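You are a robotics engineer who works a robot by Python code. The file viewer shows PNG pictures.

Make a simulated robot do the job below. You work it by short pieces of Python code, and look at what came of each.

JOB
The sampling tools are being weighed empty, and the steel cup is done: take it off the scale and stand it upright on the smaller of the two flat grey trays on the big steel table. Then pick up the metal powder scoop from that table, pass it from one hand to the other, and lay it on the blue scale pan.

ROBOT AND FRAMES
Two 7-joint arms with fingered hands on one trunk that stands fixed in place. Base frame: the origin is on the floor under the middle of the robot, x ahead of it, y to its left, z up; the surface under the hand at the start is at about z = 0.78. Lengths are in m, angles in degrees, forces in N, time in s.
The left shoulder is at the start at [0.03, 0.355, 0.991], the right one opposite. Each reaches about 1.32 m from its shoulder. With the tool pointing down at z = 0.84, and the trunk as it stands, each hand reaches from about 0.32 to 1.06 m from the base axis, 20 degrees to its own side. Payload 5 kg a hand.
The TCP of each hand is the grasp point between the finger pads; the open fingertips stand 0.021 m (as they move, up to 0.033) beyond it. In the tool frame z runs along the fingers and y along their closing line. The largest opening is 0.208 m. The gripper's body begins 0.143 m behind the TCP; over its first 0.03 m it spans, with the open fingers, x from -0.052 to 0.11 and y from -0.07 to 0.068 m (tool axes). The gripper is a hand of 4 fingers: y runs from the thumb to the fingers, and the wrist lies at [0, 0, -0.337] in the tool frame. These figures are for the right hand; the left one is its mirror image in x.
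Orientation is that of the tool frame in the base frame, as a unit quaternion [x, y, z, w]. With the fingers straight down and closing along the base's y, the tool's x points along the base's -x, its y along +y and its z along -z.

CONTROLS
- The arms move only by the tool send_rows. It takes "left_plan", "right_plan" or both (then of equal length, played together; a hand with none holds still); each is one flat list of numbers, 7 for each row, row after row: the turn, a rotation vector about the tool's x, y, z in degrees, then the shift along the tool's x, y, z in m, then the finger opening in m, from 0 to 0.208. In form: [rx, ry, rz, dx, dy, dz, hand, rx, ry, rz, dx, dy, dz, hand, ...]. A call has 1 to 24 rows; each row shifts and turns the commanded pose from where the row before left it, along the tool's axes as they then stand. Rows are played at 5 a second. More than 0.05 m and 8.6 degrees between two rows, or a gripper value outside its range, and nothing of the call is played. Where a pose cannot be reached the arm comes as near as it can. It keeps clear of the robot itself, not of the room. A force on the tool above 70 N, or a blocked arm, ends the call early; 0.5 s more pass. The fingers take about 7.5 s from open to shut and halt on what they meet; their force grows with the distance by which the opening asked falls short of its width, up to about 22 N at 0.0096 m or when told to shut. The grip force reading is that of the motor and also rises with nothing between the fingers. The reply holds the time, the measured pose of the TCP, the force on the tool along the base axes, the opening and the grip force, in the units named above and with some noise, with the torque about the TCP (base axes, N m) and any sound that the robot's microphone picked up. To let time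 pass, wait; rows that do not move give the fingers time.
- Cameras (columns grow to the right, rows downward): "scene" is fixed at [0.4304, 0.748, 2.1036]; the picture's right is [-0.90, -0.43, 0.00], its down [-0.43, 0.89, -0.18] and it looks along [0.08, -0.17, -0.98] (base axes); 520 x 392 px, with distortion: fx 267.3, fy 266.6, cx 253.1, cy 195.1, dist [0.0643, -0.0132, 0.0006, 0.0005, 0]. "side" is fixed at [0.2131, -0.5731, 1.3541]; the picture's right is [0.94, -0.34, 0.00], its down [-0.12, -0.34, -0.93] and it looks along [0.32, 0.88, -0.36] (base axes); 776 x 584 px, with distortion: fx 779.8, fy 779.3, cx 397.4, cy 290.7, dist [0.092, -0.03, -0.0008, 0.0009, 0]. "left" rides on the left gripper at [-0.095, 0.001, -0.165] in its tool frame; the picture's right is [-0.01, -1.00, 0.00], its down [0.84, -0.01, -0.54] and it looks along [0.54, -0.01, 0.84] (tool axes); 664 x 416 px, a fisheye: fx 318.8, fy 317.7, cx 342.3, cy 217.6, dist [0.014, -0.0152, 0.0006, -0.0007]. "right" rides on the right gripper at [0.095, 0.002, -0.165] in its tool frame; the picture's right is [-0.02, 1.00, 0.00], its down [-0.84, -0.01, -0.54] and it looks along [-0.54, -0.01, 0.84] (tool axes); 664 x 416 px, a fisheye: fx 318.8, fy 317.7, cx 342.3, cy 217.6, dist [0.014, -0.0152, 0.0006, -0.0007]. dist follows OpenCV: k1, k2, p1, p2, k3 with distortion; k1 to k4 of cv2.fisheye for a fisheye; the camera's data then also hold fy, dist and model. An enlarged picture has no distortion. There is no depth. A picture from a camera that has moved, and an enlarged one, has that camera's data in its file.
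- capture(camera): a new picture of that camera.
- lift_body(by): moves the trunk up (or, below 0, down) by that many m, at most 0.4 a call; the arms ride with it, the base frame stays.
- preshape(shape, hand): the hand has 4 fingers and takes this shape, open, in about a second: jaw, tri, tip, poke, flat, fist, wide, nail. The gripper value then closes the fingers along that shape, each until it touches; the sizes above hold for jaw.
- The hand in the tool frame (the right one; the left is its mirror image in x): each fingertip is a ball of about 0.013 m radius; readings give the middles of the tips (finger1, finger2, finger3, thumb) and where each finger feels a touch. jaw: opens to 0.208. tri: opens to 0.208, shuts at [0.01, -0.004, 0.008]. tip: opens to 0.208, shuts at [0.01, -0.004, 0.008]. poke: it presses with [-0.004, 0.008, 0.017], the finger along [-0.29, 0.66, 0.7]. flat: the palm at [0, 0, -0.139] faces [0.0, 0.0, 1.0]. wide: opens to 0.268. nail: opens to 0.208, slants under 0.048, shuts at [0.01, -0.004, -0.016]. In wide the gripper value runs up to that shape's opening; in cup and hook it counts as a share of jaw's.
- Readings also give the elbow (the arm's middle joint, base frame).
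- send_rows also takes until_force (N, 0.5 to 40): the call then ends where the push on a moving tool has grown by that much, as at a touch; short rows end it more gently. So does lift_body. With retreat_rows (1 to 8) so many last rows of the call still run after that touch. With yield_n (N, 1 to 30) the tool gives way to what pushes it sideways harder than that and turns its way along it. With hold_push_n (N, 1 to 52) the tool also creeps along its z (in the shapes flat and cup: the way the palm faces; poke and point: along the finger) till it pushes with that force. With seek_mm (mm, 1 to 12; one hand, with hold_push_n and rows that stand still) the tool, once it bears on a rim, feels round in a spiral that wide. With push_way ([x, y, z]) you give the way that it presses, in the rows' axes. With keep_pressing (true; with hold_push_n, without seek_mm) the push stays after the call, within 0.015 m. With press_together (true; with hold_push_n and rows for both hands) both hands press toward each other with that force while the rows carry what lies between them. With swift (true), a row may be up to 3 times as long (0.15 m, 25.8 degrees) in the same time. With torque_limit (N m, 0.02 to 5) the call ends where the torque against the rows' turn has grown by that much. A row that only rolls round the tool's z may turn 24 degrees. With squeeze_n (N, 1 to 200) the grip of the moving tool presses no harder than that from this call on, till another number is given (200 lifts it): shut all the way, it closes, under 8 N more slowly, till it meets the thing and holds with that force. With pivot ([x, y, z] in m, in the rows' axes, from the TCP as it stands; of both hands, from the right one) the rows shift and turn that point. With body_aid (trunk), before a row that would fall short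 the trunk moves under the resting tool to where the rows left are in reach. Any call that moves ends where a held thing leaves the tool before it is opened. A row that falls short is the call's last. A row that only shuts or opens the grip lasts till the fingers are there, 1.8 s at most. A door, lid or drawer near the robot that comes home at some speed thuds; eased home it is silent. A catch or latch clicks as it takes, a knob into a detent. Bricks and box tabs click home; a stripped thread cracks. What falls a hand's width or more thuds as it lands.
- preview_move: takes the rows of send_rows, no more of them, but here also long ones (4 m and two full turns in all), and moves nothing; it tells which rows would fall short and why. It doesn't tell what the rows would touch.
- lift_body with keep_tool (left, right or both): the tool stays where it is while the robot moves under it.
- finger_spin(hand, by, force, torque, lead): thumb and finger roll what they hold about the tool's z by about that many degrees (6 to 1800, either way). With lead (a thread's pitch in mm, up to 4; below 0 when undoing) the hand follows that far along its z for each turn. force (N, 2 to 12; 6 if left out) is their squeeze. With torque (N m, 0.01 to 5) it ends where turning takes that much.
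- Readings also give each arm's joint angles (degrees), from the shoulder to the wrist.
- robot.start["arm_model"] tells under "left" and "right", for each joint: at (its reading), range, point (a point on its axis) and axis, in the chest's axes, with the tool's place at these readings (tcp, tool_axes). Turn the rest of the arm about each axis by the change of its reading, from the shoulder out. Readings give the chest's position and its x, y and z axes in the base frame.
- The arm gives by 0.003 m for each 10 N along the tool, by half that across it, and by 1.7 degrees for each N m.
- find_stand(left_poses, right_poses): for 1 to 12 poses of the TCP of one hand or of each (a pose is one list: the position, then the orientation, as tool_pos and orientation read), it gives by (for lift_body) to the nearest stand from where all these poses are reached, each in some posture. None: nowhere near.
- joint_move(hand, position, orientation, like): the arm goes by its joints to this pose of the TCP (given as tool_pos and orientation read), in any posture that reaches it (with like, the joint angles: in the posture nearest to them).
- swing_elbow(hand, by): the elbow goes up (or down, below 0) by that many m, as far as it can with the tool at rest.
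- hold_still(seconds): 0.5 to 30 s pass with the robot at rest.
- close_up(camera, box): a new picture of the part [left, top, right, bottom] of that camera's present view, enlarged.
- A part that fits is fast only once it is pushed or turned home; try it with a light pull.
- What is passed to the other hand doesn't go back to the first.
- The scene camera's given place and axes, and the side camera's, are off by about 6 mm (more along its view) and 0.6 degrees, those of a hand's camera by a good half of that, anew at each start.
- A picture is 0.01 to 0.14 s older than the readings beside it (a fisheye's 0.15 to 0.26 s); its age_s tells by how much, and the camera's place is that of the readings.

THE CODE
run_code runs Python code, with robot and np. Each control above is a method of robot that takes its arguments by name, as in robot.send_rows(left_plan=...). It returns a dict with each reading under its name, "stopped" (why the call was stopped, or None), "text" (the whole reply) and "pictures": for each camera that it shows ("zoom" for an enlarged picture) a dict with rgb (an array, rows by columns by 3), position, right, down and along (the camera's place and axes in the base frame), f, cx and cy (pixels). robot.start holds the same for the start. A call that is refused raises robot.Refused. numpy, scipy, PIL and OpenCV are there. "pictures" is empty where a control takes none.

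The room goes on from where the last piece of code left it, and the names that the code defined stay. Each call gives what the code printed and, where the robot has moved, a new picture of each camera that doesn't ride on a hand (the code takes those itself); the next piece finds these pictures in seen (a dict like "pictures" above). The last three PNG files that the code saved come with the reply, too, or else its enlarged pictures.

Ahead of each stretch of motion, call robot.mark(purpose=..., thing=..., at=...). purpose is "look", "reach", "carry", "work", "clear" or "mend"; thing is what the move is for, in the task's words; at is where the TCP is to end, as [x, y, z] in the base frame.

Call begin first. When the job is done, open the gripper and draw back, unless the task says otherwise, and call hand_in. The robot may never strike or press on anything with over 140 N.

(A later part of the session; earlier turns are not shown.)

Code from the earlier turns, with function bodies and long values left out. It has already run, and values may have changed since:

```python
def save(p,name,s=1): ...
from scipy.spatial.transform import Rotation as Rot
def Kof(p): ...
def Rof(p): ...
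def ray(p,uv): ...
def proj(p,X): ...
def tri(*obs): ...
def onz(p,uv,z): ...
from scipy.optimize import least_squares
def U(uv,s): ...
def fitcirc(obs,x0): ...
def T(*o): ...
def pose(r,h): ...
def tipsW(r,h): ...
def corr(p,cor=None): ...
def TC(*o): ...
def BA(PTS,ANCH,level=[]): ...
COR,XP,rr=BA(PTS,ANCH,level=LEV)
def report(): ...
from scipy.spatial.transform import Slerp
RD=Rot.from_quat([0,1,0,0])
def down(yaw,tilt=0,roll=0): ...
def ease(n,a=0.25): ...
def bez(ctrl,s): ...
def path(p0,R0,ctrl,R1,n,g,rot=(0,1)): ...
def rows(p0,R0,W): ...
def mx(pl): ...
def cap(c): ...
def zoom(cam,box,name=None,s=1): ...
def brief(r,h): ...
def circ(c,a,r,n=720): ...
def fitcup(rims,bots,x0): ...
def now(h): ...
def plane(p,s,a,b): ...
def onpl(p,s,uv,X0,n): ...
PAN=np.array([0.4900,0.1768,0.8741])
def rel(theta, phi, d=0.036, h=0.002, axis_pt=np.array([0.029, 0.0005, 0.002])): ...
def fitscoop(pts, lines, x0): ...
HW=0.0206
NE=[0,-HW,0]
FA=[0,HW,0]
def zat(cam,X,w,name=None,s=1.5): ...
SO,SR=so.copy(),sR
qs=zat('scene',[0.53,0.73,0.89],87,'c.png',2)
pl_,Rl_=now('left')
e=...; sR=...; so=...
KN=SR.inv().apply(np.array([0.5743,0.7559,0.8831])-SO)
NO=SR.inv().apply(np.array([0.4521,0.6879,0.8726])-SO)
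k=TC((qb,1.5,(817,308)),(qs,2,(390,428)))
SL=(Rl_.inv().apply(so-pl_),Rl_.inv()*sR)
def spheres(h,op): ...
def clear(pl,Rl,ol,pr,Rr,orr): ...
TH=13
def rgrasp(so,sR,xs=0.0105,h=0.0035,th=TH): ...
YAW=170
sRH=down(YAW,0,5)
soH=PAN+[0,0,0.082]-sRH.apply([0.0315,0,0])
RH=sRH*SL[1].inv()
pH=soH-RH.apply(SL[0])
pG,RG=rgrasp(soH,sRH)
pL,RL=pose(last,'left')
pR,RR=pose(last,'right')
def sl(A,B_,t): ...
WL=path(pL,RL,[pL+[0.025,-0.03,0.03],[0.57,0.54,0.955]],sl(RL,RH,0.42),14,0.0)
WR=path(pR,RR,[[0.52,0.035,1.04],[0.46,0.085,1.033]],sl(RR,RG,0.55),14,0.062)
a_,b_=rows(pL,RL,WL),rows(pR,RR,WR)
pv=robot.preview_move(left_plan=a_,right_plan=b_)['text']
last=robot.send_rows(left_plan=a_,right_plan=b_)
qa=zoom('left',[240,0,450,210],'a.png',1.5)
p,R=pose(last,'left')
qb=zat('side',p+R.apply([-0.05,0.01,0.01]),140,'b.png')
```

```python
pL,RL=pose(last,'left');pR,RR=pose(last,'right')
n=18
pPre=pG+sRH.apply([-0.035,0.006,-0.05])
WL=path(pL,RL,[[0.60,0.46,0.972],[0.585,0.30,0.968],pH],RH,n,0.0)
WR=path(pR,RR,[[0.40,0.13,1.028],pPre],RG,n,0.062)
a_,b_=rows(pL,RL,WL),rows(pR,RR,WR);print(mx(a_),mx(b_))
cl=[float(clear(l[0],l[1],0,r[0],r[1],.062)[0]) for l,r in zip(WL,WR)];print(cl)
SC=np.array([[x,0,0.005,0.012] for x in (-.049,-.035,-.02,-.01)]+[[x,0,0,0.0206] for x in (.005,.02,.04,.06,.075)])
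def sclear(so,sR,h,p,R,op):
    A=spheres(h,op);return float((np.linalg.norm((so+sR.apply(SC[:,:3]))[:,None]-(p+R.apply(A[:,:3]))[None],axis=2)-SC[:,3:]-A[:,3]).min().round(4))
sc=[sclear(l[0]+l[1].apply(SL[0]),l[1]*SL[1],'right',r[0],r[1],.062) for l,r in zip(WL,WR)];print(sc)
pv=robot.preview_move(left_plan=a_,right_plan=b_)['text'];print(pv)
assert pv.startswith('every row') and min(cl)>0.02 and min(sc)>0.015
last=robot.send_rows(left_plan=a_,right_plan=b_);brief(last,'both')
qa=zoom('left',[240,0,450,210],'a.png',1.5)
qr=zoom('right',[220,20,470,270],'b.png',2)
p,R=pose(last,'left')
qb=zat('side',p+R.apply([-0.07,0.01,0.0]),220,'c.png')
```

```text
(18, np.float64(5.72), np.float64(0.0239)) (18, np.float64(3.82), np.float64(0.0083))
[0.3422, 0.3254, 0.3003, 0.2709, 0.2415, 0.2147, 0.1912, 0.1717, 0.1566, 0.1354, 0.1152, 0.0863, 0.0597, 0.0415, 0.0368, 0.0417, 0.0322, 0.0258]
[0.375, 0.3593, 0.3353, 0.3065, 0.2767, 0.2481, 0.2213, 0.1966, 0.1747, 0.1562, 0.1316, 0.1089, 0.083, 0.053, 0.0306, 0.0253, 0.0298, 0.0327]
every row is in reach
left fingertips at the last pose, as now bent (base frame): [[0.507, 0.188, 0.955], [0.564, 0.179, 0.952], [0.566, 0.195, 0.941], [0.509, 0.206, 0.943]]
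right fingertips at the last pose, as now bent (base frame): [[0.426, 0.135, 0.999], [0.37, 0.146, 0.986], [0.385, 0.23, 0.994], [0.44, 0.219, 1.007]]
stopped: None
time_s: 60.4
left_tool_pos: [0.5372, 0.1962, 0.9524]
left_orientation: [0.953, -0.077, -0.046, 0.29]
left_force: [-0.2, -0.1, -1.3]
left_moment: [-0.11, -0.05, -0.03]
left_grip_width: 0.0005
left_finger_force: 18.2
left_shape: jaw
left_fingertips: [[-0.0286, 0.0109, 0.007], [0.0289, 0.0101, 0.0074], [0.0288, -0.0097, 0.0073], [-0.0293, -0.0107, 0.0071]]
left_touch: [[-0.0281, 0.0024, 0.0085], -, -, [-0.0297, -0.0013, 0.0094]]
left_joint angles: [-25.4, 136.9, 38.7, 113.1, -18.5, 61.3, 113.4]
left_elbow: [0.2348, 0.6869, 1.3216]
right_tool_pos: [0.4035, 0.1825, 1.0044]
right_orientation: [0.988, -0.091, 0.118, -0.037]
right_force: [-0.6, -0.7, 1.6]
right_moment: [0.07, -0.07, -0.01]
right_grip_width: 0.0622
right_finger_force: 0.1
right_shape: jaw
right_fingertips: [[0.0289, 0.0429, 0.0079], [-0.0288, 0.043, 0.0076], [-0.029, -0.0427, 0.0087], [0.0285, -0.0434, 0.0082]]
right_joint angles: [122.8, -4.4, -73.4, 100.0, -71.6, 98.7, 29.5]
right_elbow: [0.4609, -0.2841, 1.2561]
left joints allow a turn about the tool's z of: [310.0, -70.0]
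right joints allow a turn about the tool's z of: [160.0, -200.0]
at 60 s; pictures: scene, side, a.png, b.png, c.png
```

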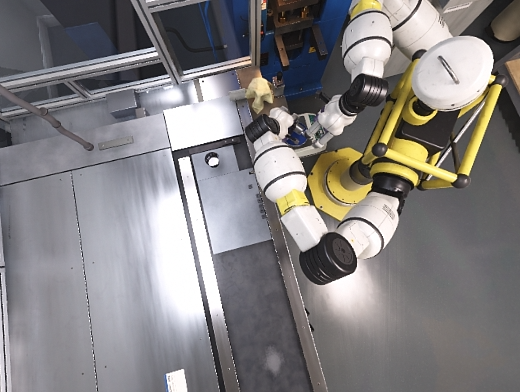

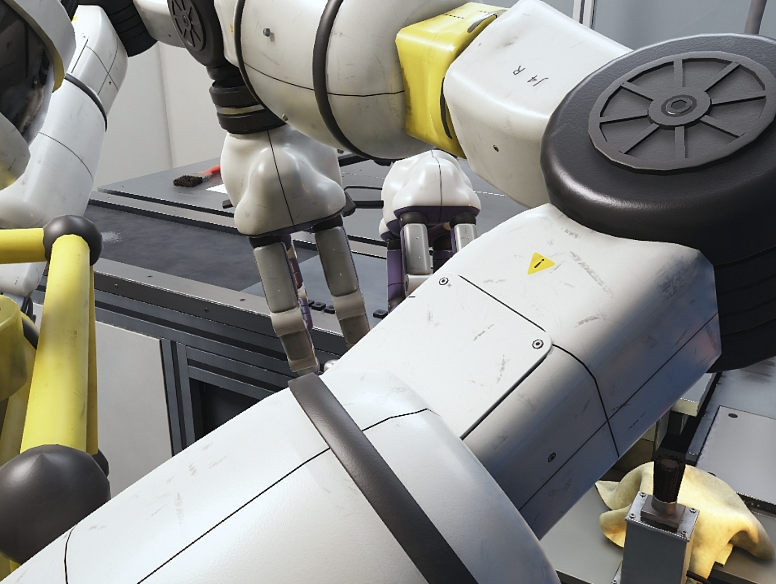

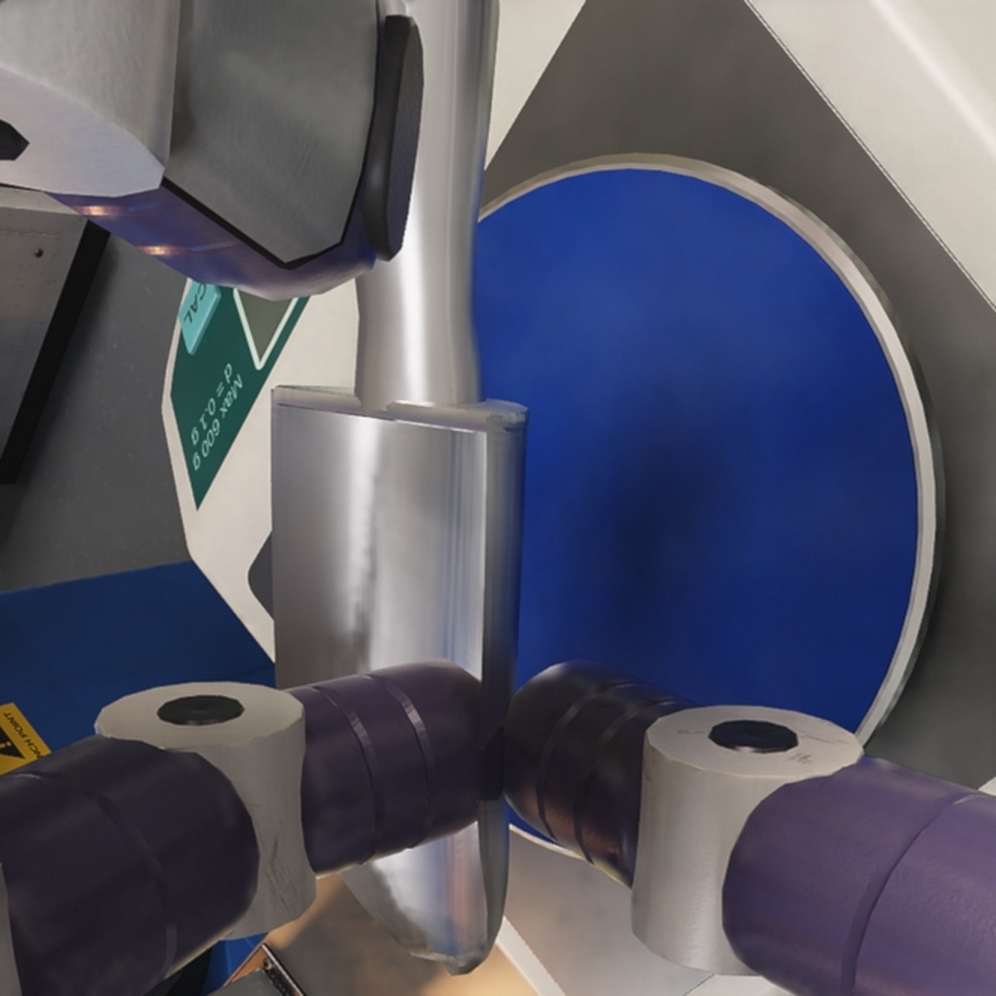

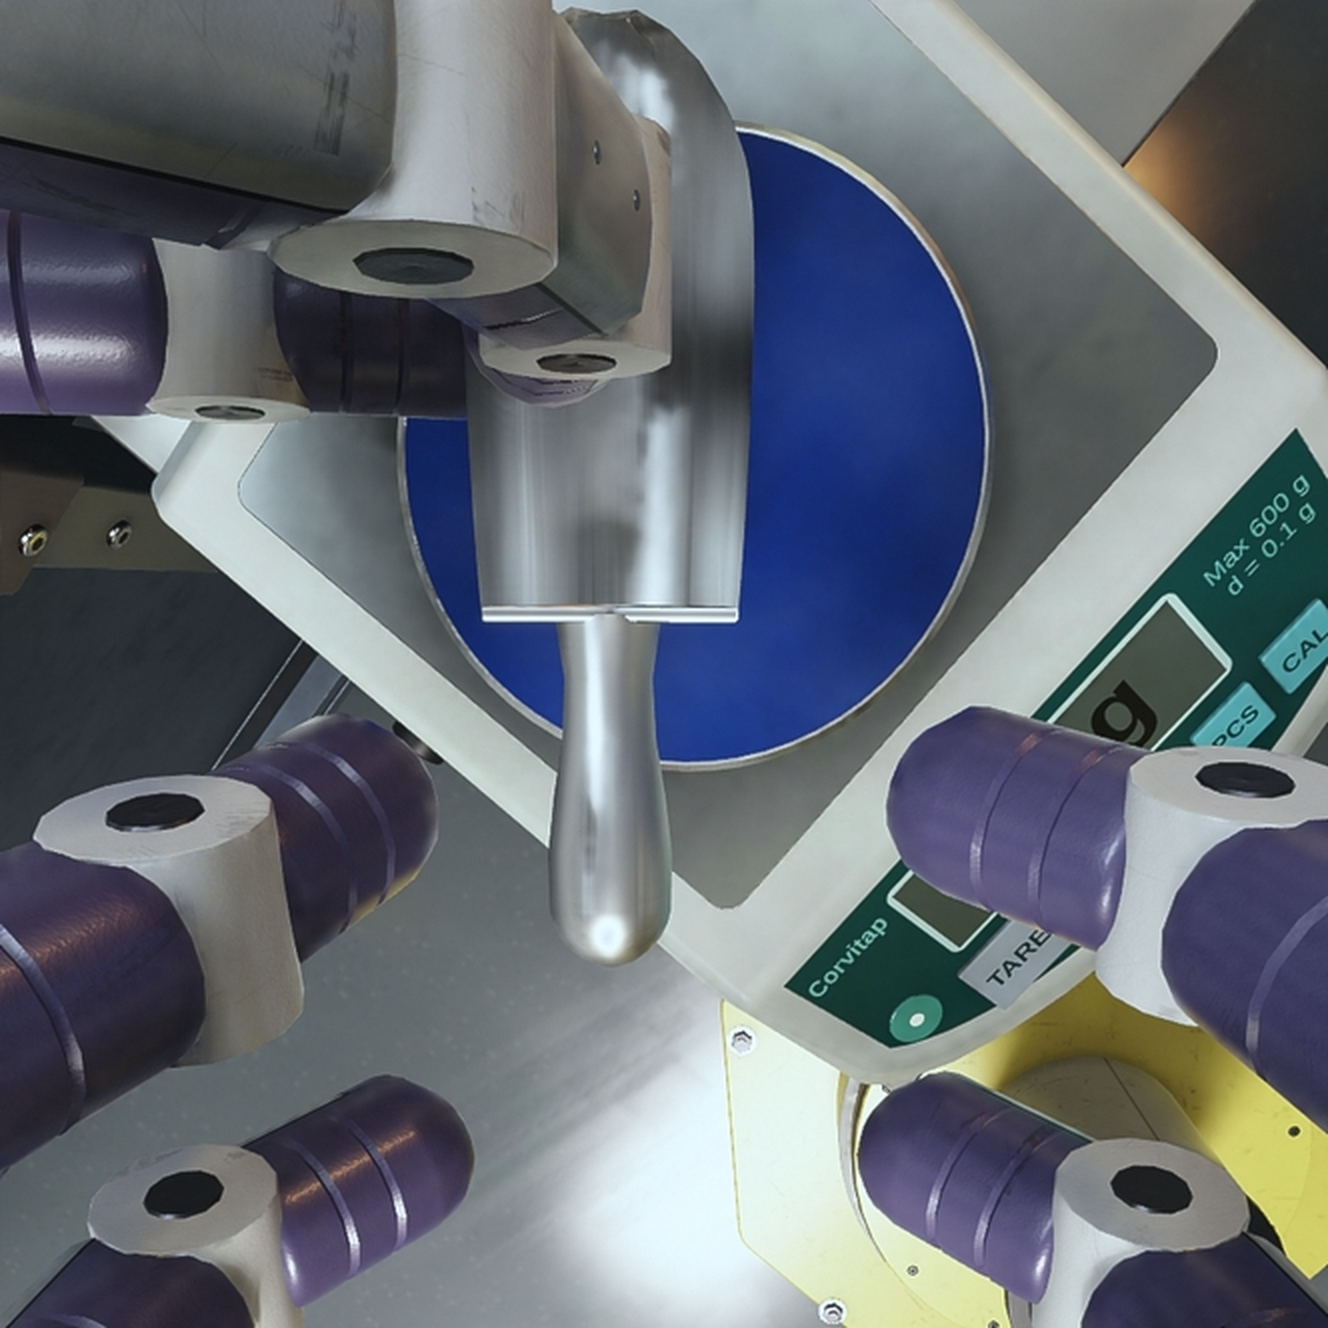

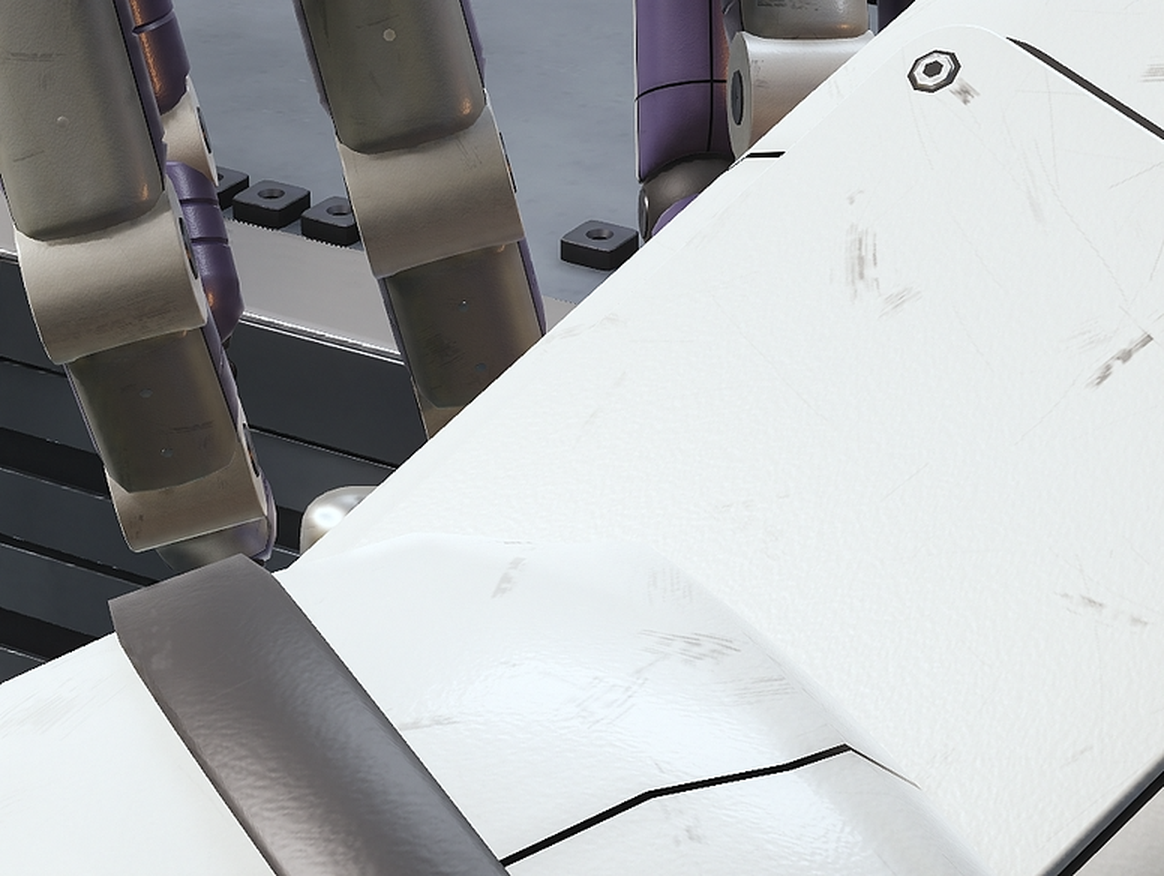

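```python
print('near',TC((qa,1.5,(487,417)),(qr,2,(483,621))),'far',TC((qa,1.5,(271,389)),(qr,2,(739,622))))
pl_,Rl_=now('left');pr_,Rr_=now('right')
so0=pl_+Rl_.apply(SL[0]);sR0=Rl_*SL[1];print('pred',so0,so0+sR0.apply([NE,FA]),(RD.inv()*sR0).as_euler('ZYX',degrees=True))
so,sR,e=fitscoop([(qa,1.5,(487,417),NE,1),(qa,1.5,(271,389),FA,1),(qr,2,(483,621),NE,1),(qr,2,(739,622),FA,1)],
  [(qa,1.5,(276,685),FA,0,1),(qa,1.5,(480,780),NE,0,1),(qa,1.5,(526,440),[0,0,0],HW,1),(qa,1.5,(517,670),[0,0,0],HW,1),(qr,2,(468,400),NE,0,1),(qr,2,(754,260),FA,0,1)],np.r_[so0,sR0.as_rotvec()])
print(e,so,(RD.inv()*sR).as_euler('ZYX',degrees=True))
tw=pr_+Rr_.apply(last['right_fingertips'])
print(pr_,pl_);print(proj(corr(qr),tw)*2+.5);print(proj(corr(qa),tw[3])*1.5, qa['f']*1.5*0.013/np.linalg.norm(tw[3]-qa['position']))
for uv in [(984,430),(690,762),(405,450),(800,145)]:
    X=onz(corr(qr),U(uv,2),PAN[2]);print(X,np.linalg.norm(X-PAN))
for uv in [(918,520),(630,169),(855,740)]:
    X=onz(corr(qa),U(uv,1.5),PAN[2]);print(X,np.linalg.norm(X-PAN))
qs=zoom('scene',[255,85,365,168],'a.png',2.5)
```

```text
near (array([0.4606, 0.2074, 0.9626]), array([0.9, 0.9])) far (array([0.453 , 0.1677, 0.9564]), array([0.8, 0.8]))
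pred [0.4575 0.1841 0.9552] [[0.4612 0.2042 0.9571]
 [0.4538 0.1639 0.9534]] [-169.6631    0.1334    5.1482]
[-0.5 -0.7  0.5  0.6 -0.7  0.6 -0.2  0.9  0.2  0.2  0.8  0.  -0.5  0.6
 -0.3  0.2  0.8 -0.8] [0.4568 0.1877 0.9597] [-169.2084   -0.1862    7.078 ]
[0.4032 0.1857 1.0048] [0.5379 0.1965 0.9532]
[[ 974.4941  796.3826]
 [ 932.5093 1148.7681]
 [ 384.9574 1149.1778]
 [ 330.9763  803.9356]]
[[299.9501 103.9452]] 131.88720534264584
[0.4787 0.116  0.8741] 0.061808492862294624
[0.4232 0.1868 0.8741] 0.06755007365419707
[0.498  0.2357 0.8741] 0.05940897835751326
[0.536  0.1454 0.8741] 0.05568354153948309
[0.483  0.2323 0.8741] 0.055928804601760605
[0.4238 0.1816 0.8741] 0.06635865166680033
[0.5202 0.2223 0.8741] 0.05464460512092603
at 60 s; pictures: a.png
```

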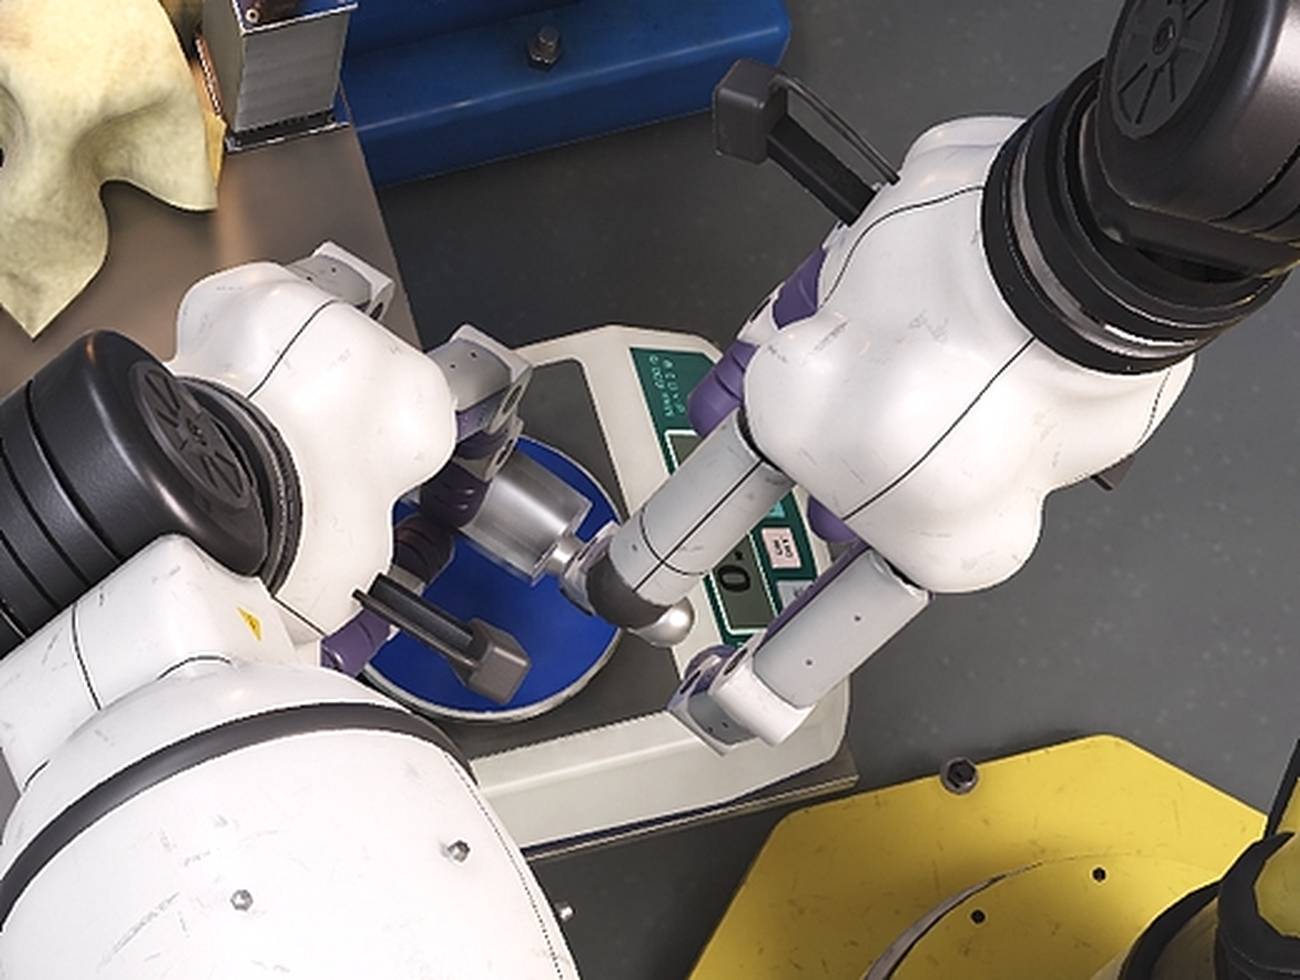

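```python
qa2=zoom('left',[90,0,380,220],'a.png',2)
qa3=zoom('left',[250,0,350,100],'b.png',2)
qr2=zoom('right',[240,110,450,270],'c.png',2)
```

```text
at 60 s; pictures: a.png, b.png, c.png
```

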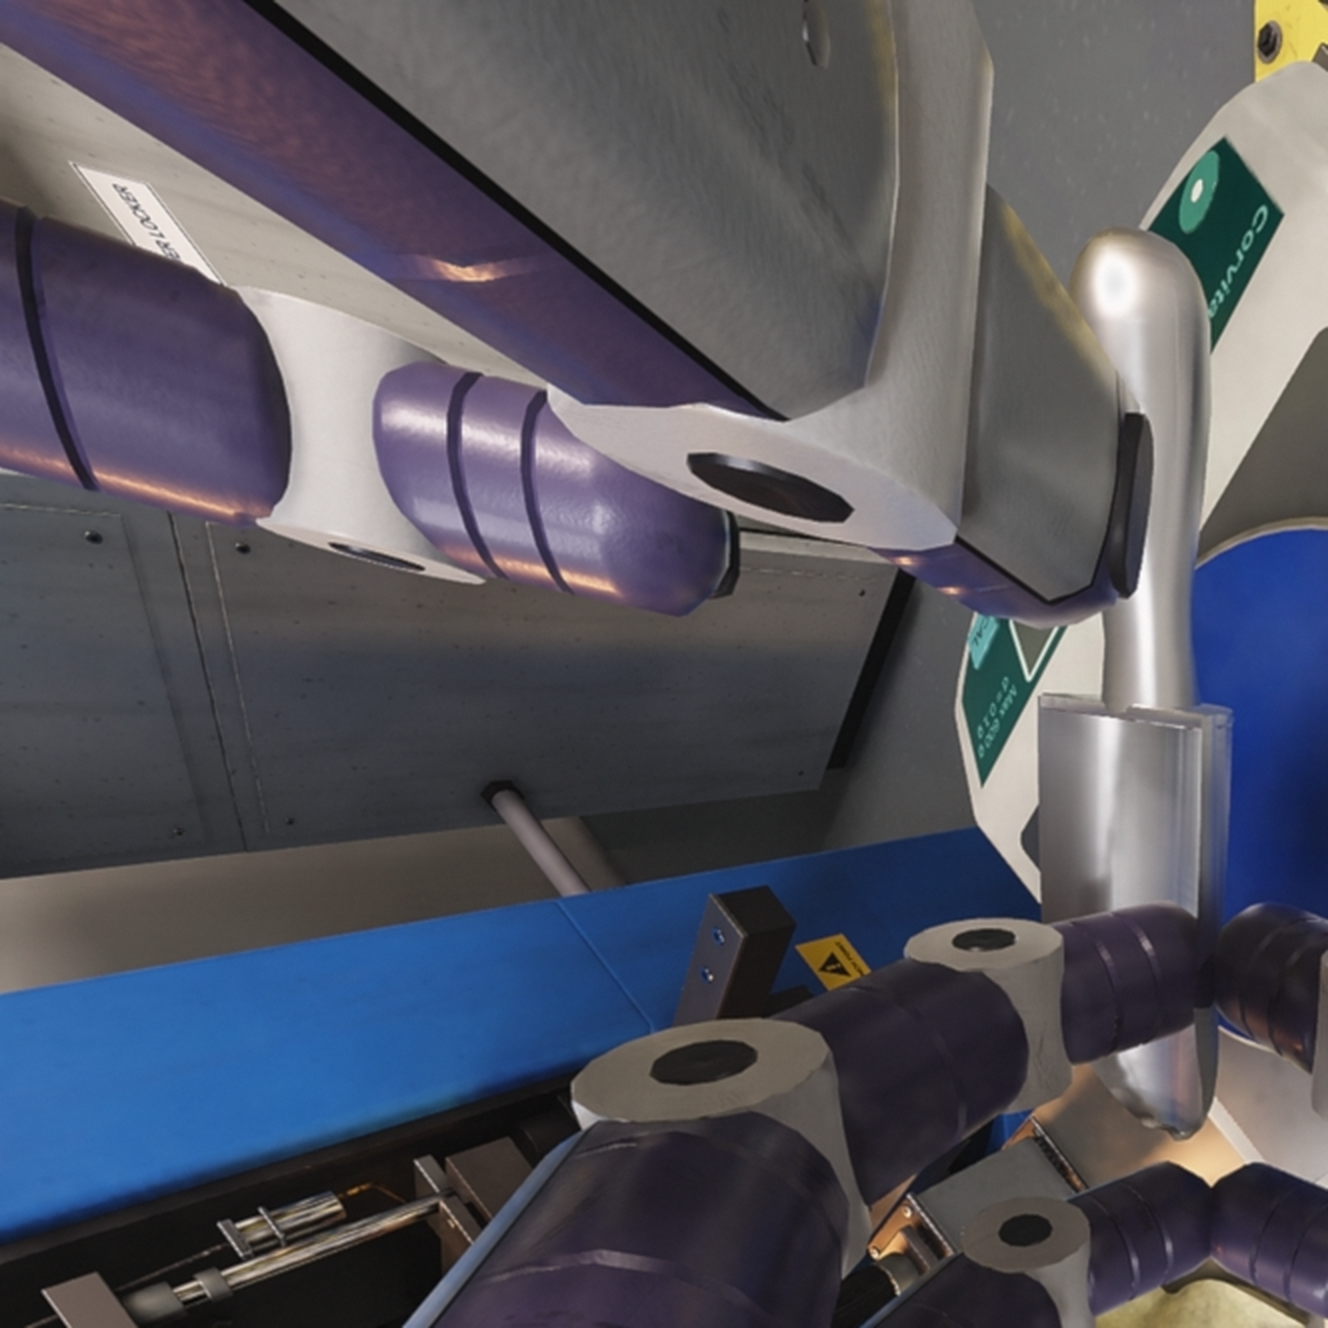

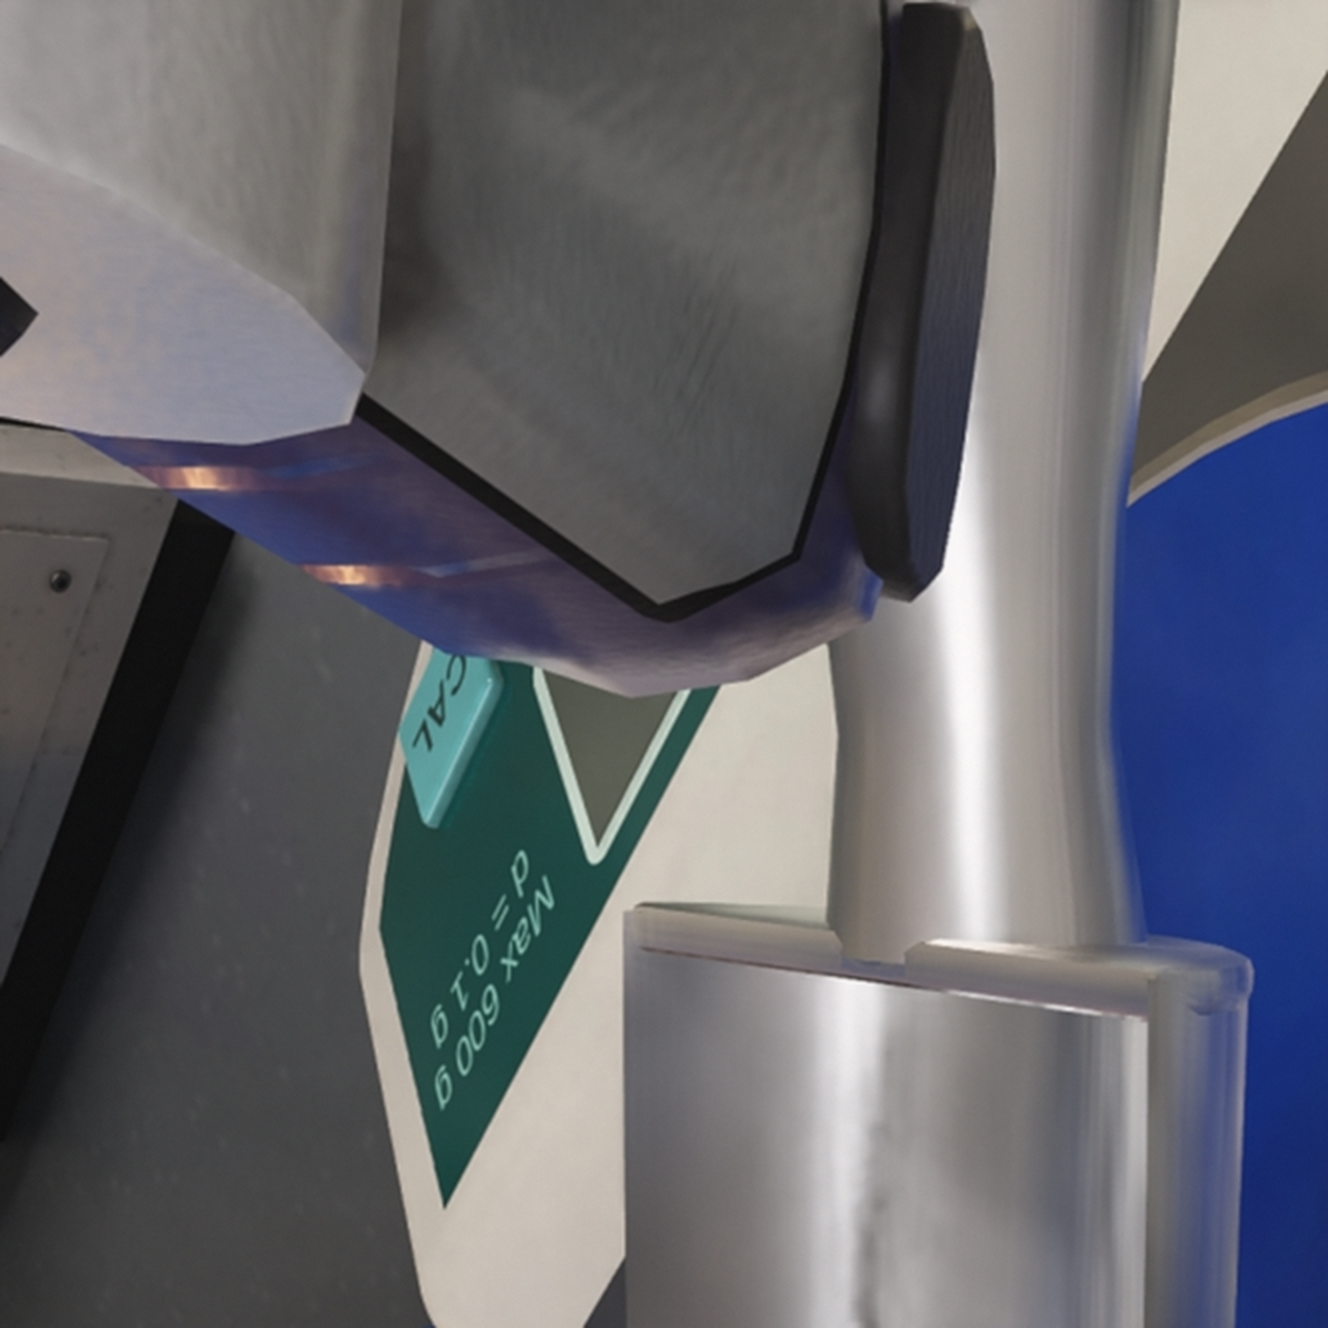

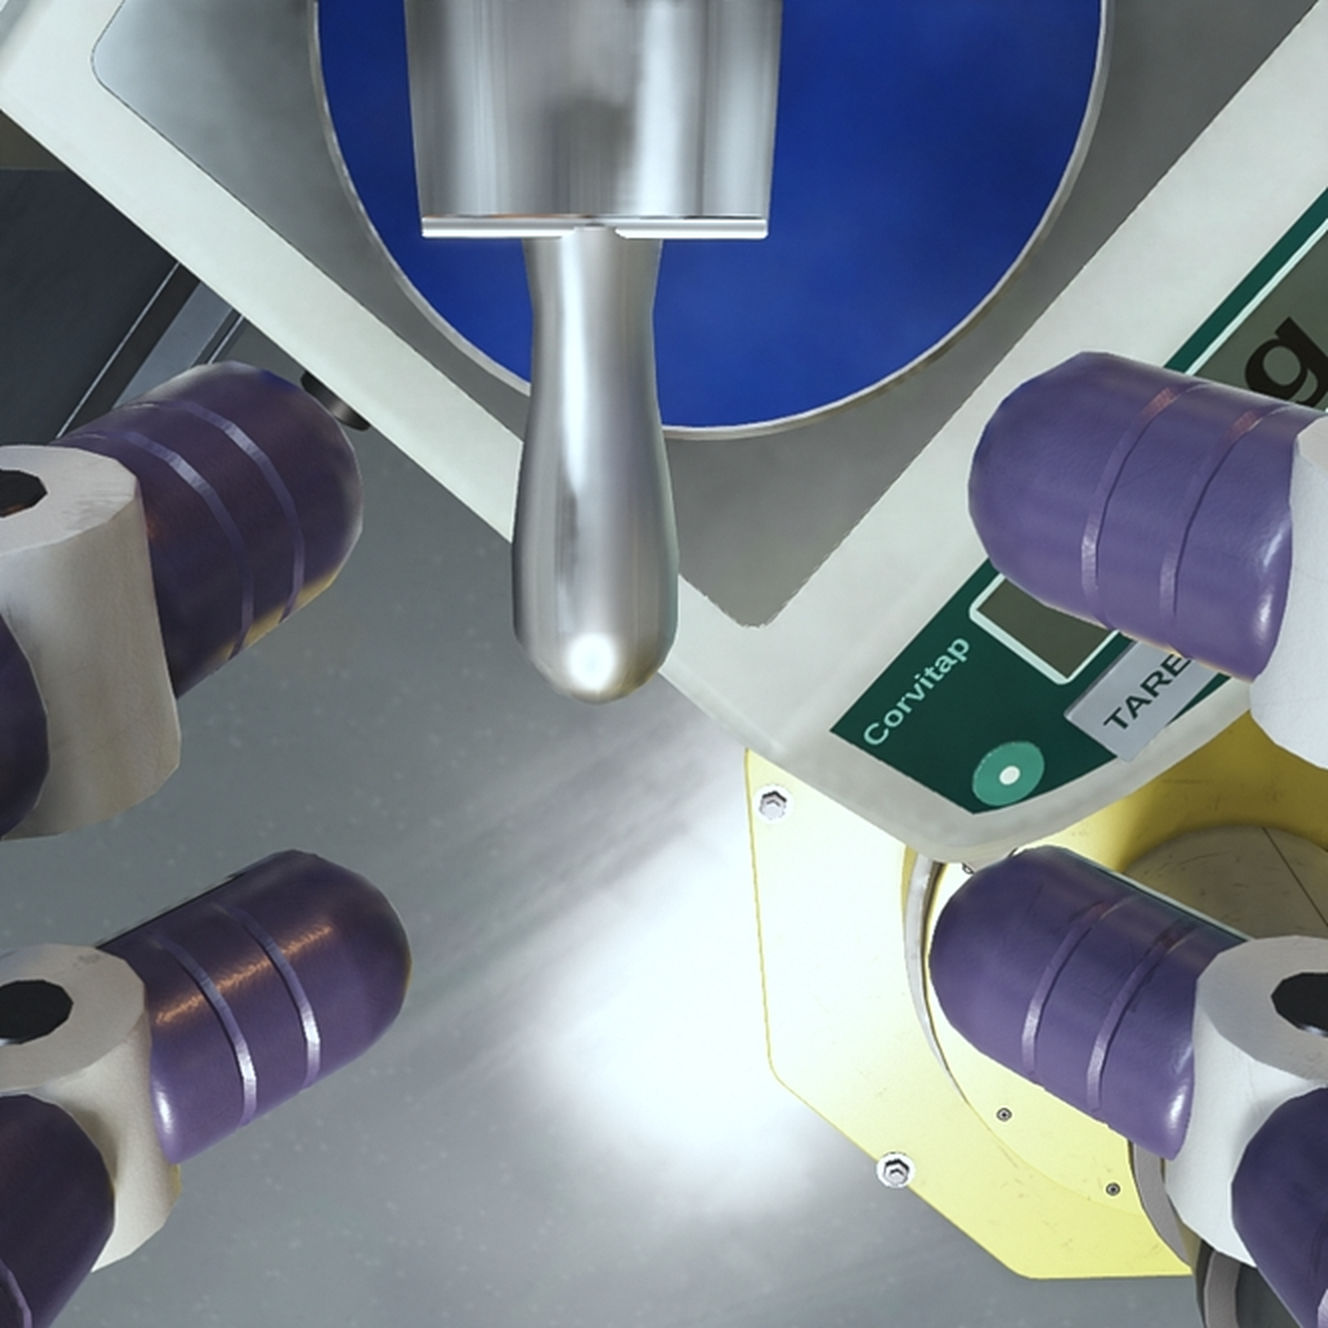

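```python
TP={'ni':[(qa3,2,(1146,1018)),(qr2,2,(422,218))],'no':[(qa3,2,(1152,978)),(qr2,2,(423,237))],
'fi':[(qa3,2,(627,950)),(qr2,2,(768,219))],'fo':[(qa3,2,(628,910)),(qr2,2,(766,238))],
'Rth':[(qa2,2,(771,488)),(qr,2,(154,812))],'Rf1':[(qa2,2,(377,557)),(qr,2,(1245,779))],
'Lf1':[(qa,1.5,(201,710)),(qr,2,(576,363))],'Lf1p':[(qa2,2,(704,1062)),(qr,2,(413,266))],'Lth':[(qa,1.5,(754,735)),(qr,2,(230,412))],
'dot':[(qa2,2,(1197,190)),(qr2,2,(1009,775))],'gA':[(qa2,2,(1283,213)),(qr2,2,(831,731))],'gB':[(qa2,2,(1226,137)),(qr2,2,(974,813))],
'gC':[(qa3,2,(444,1208)),(qr,2,(1297,429))],'disp':[(qa3,2,(596,856)),(qr,2,(1170,598))]}
SIL=[(0,qa2,[(728,545),(715,590),(682,614)]),(0,qr2,[(968,490),(1090,352),(1010,390),(1010,578)]),(3,qa3,[(630,696),(750,678),(865,622)]),(3,qr2,[(362,490),(232,362),(325,400),(335,570)]),
(2,qr2,[(411,965),(298,850),(378,885),(385,1038)]),(1,qr2,[(930,965),(1045,846),(965,880),(962,1033)])]
names=list(TP);X0=[TC(*TP[n])[0] for n in names]
pre=lambda p,s,uv:(0 if p['cam']=='left' else 1,np.array(p['position']),Rof(p),Rof(p).T@ray(p,U(uv,s))[1])
O=[(i,)+pre(*o) for i,n in enumerate(names) for o in TP[n]];SI=[(k,)+pre(p,2,uv) for k,p,l in SIL for uv in l]
def res(x):
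    C=x[:12].reshape(2,6);rb=x[12];dT=x[13:25].reshape(4,3);X=x[25:].reshape(-1,3);dR=Rot.from_rotvec(C[:,:3]).as_matrix();out=[]
    for i,c,o,R0,d in O:
        v=X[i]-(o+R0@C[c,3:]);out+=list(np.cross(v/np.linalg.norm(v),R0@dR[c]@d)/0.0015)
    for k,c,o,R0,d in SI:
        v=tw[k]+dT[k]-(o+R0@C[c,3:]);out.append((np.linalg.norm(np.cross(v,R0@dR[c]@d))-rb)/0.0003)
    out+=list(dT.ravel()/0.0006)+[(rb-0.0128)/0.0005]
    for c,h in enumerate(('left','right')): out+=list((C[c,:3]-COR[h][:3])/np.radians(.4))+list((C[c,3:]-COR[h][3:]*.6)/0.0035)
    return np.array(out)
r=least_squares(res,np.r_[COR['left'],COR['right'],0.013,np.zeros(12),np.ravel(X0)],x_scale=0.01,loss='soft_l1',f_scale=2)
C2=dict(COR);C2['left']=r.x[:6];C2['right']=r.x[6:12];print(np.degrees(r.x[:3]),r.x[3:6],np.degrees(r.x[6:9]),r.x[9:12],r.x[12],np.abs(r.fun).max(),r.x[13:25])
XT=dict(zip(names,r.x[25:].reshape(-1,3)))
for n in names: print(n,XT[n],Rr_.inv().apply(XT[n]-pr_))
print(np.linalg.norm(XT['no']-XT['fo']),XP['dot'])
COR0=COR;COR=C2
so,sR,e=fitscoop([(qa3,2,(1152,978),NE,1),(qa3,2,(628,910),FA,1),(qr2,2,(423,237),NE,1),(qr2,2,(766,238),FA,1)],
  [(qa,1.5,(276,685),FA,0,1),(qa,1.5,(480,780),NE,0,1),(qa,1.5,(526,440),[0,0,0],HW,1),(qa,1.5,(517,670),[0,0,0],HW,1),(qr,2,(468,400),NE,0,1),(qr,2,(754,260),FA,0,1)],np.r_[so0,sR0.as_rotvec()])
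print(e,so,(RD.inv()*sR).as_euler('ZYX',degrees=True))
print(fitcirc([(corr(qr),2,[(984,430),(690,762),(405,450),(800,145)]),(corr(qa),1.5,[(918,520),(630,169),(855,740)])],[0.487,0.177,0.874,0.06]))
```

```text
[-0.1205  0.0593  0.2618] [-0.0029 -0.0001  0.0032] [ 0.3135 -0.1255 -0.2504] [-0.0044 -0.0009 -0.0038] 0.012801428883520451 1.0866207841418436 [-0.0001  0.      0.0005  0.0001 -0.0001 -0.     -0.0002  0.0001  0.0002
  0.0001 -0.     -0.0006]
ni [0.463  0.2088 0.9591] [ 0.0424 -0.0286  0.0598]
no [0.4612 0.2092 0.9588] [ 0.0405 -0.0287  0.0597]
fi [0.4556 0.1688 0.9518] [0.0412 0.0126 0.0631]
fo [0.4535 0.1694 0.9518] [0.0391 0.0124 0.0626]
Rth [0.4465 0.2314 1.0429] [ 0.0414 -0.0559 -0.0242]
Rf1 [0.4274 0.1128 1.0253] [ 0.0416  0.0654 -0.0179]
Lf1 [0.4895 0.1833 0.9891] [ 0.0793 -0.011   0.0359]
Lf1p [0.4922 0.1908 1.0416] [ 0.0923 -0.0237 -0.0141]
Lth [0.4983 0.2419 0.9588] [ 0.0698 -0.0671  0.0703]
dot [0.3471 0.1443 0.8422] [-0.0827  0.0656  0.142 ]
gA [0.3656 0.1756 0.8594] [-0.067   0.0301  0.1314]
gB [0.3397 0.1517 0.8398] [-0.0917  0.0598  0.143 ]
gC [0.469  0.0518 0.859 ] [0.055  0.1338 0.1503]
disp [0.4399 0.0787 0.8562] [0.0215 0.1127 0.1474]
0.04115908867351223 [0.3493 0.1422 0.835 ]
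[-0.4 -0.   0.   0.7 -0.2  0.2 -0.1  0.3  0.1 -0.   0.1  0.  -0.5  0.7
 -0.5  0.2  1.1 -1.1] [0.4573 0.1894 0.9557] [-169.031    -0.0314    7.7882]
(array([0.4844, 0.1774, 0.8793, 0.0599]), array([-0.1856,  0.1348, -0.2449,  0.1434, -0.2435,  0.1103,  0.3041]))
at 60 s; pictures: none, as the robot has not moved
```

```python
soR=np.array([0.4573,0.1894,0.9552]);sRR=down(169,0,8.5)
pG,RG=rgrasp(soR,sRR,xs=0.011,h=0.004)
print(clear(pl_+[0,0.004,0],Rl_,0,pG,RG,.056))
W=path(pr_,Rr_,[pG+sRR.apply([-0.012,0,-0.03]),pG],RG,9,[0.062]*4+[0.058]*2+[0.054]*3,rot=(0,0.7))
pl=rows(pr_,Rr_,W)
print([float(clear(pl_,Rl_,0,w[0],w[1],w[2])[0]) for w in W])
pv=robot.preview_move(right_plan=pl)['text'];print(pv)
assert pv.startswith('every row')
robot.mark(purpose='reach',thing='metal powder scoop',at=list(map(float,pG)))
last=robot.send_rows(right_plan=pl);brief(last,'both')
qa=zoom('left',[200,0,420,200],'a.png',2)
qr=zoom('right',[240,70,450,280],'b.png',2)
print(pG,now('right')[0])
```

```text
(np.float64(0.012), array([-0.029 , -0.0237, -0.0032]), array([ 0.029, -0.041,  0.008]))
[0.0224, 0.021, 0.0206, 0.0217, 0.025, 0.0256, 0.0197, 0.0144, 0.0123]
every row is in reach
right fingertips at the last pose, as now bent (base frame): [[0.46, 0.142, 0.944], [0.405, 0.155, 0.932], [0.421, 0.239, 0.944], [0.477, 0.226, 0.957]]
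stopped: None
time_s: 62.4
left_tool_pos: [0.5367, 0.1962, 0.9528]
left_orientation: [0.952, -0.078, -0.047, 0.291]
left_force: [-0.4, 0.4, -1.7]
left_moment: [0.01, -0.06, 0.01]
left_grip_width: 0.0005
left_finger_force: 17.4
left_shape: jaw
left_fingertips: [[-0.0286, 0.0109, 0.007], [0.0289, 0.0101, 0.0074], [0.0288, -0.0097, 0.0073], [-0.0293, -0.0107, 0.0071]]
left_touch: [[-0.0269, 0.002, 0.0078], -, -, [-0.03, -0.0004, 0.0087]]
left_joint angles: [-25.4, 136.8, 38.7, 113.1, -18.5, 61.3, 113.3]
left_elbow: [0.2355, 0.6888, 1.3205]
right_tool_pos: [0.439, 0.1894, 0.9513]
right_orientation: [0.986, -0.103, 0.117, -0.06]
right_force: [-0.5, 1.2, 0.1]
right_moment: [0.0, -0.01, 0.0]
right_grip_width: 0.0543
right_finger_force: 0.1
right_shape: jaw
right_fingertips: [[0.0286, 0.0397, 0.009], [-0.0289, 0.0402, 0.0075], [-0.0289, -0.0396, 0.0078], [0.029, -0.0398, 0.0085]]
right_joint angles: [118.4, -2.9, -77.2, 102.3, -77.0, 93.9, 30.2]
right_elbow: [0.4803, -0.295, 1.2203]
right joints allow a turn about the tool's z of: [170.0, -200.0]
[0.4387 0.1935 0.9523] [0.4389 0.1918 0.9512]
at 62 s; pictures: scene, side, a.png, b.png
```

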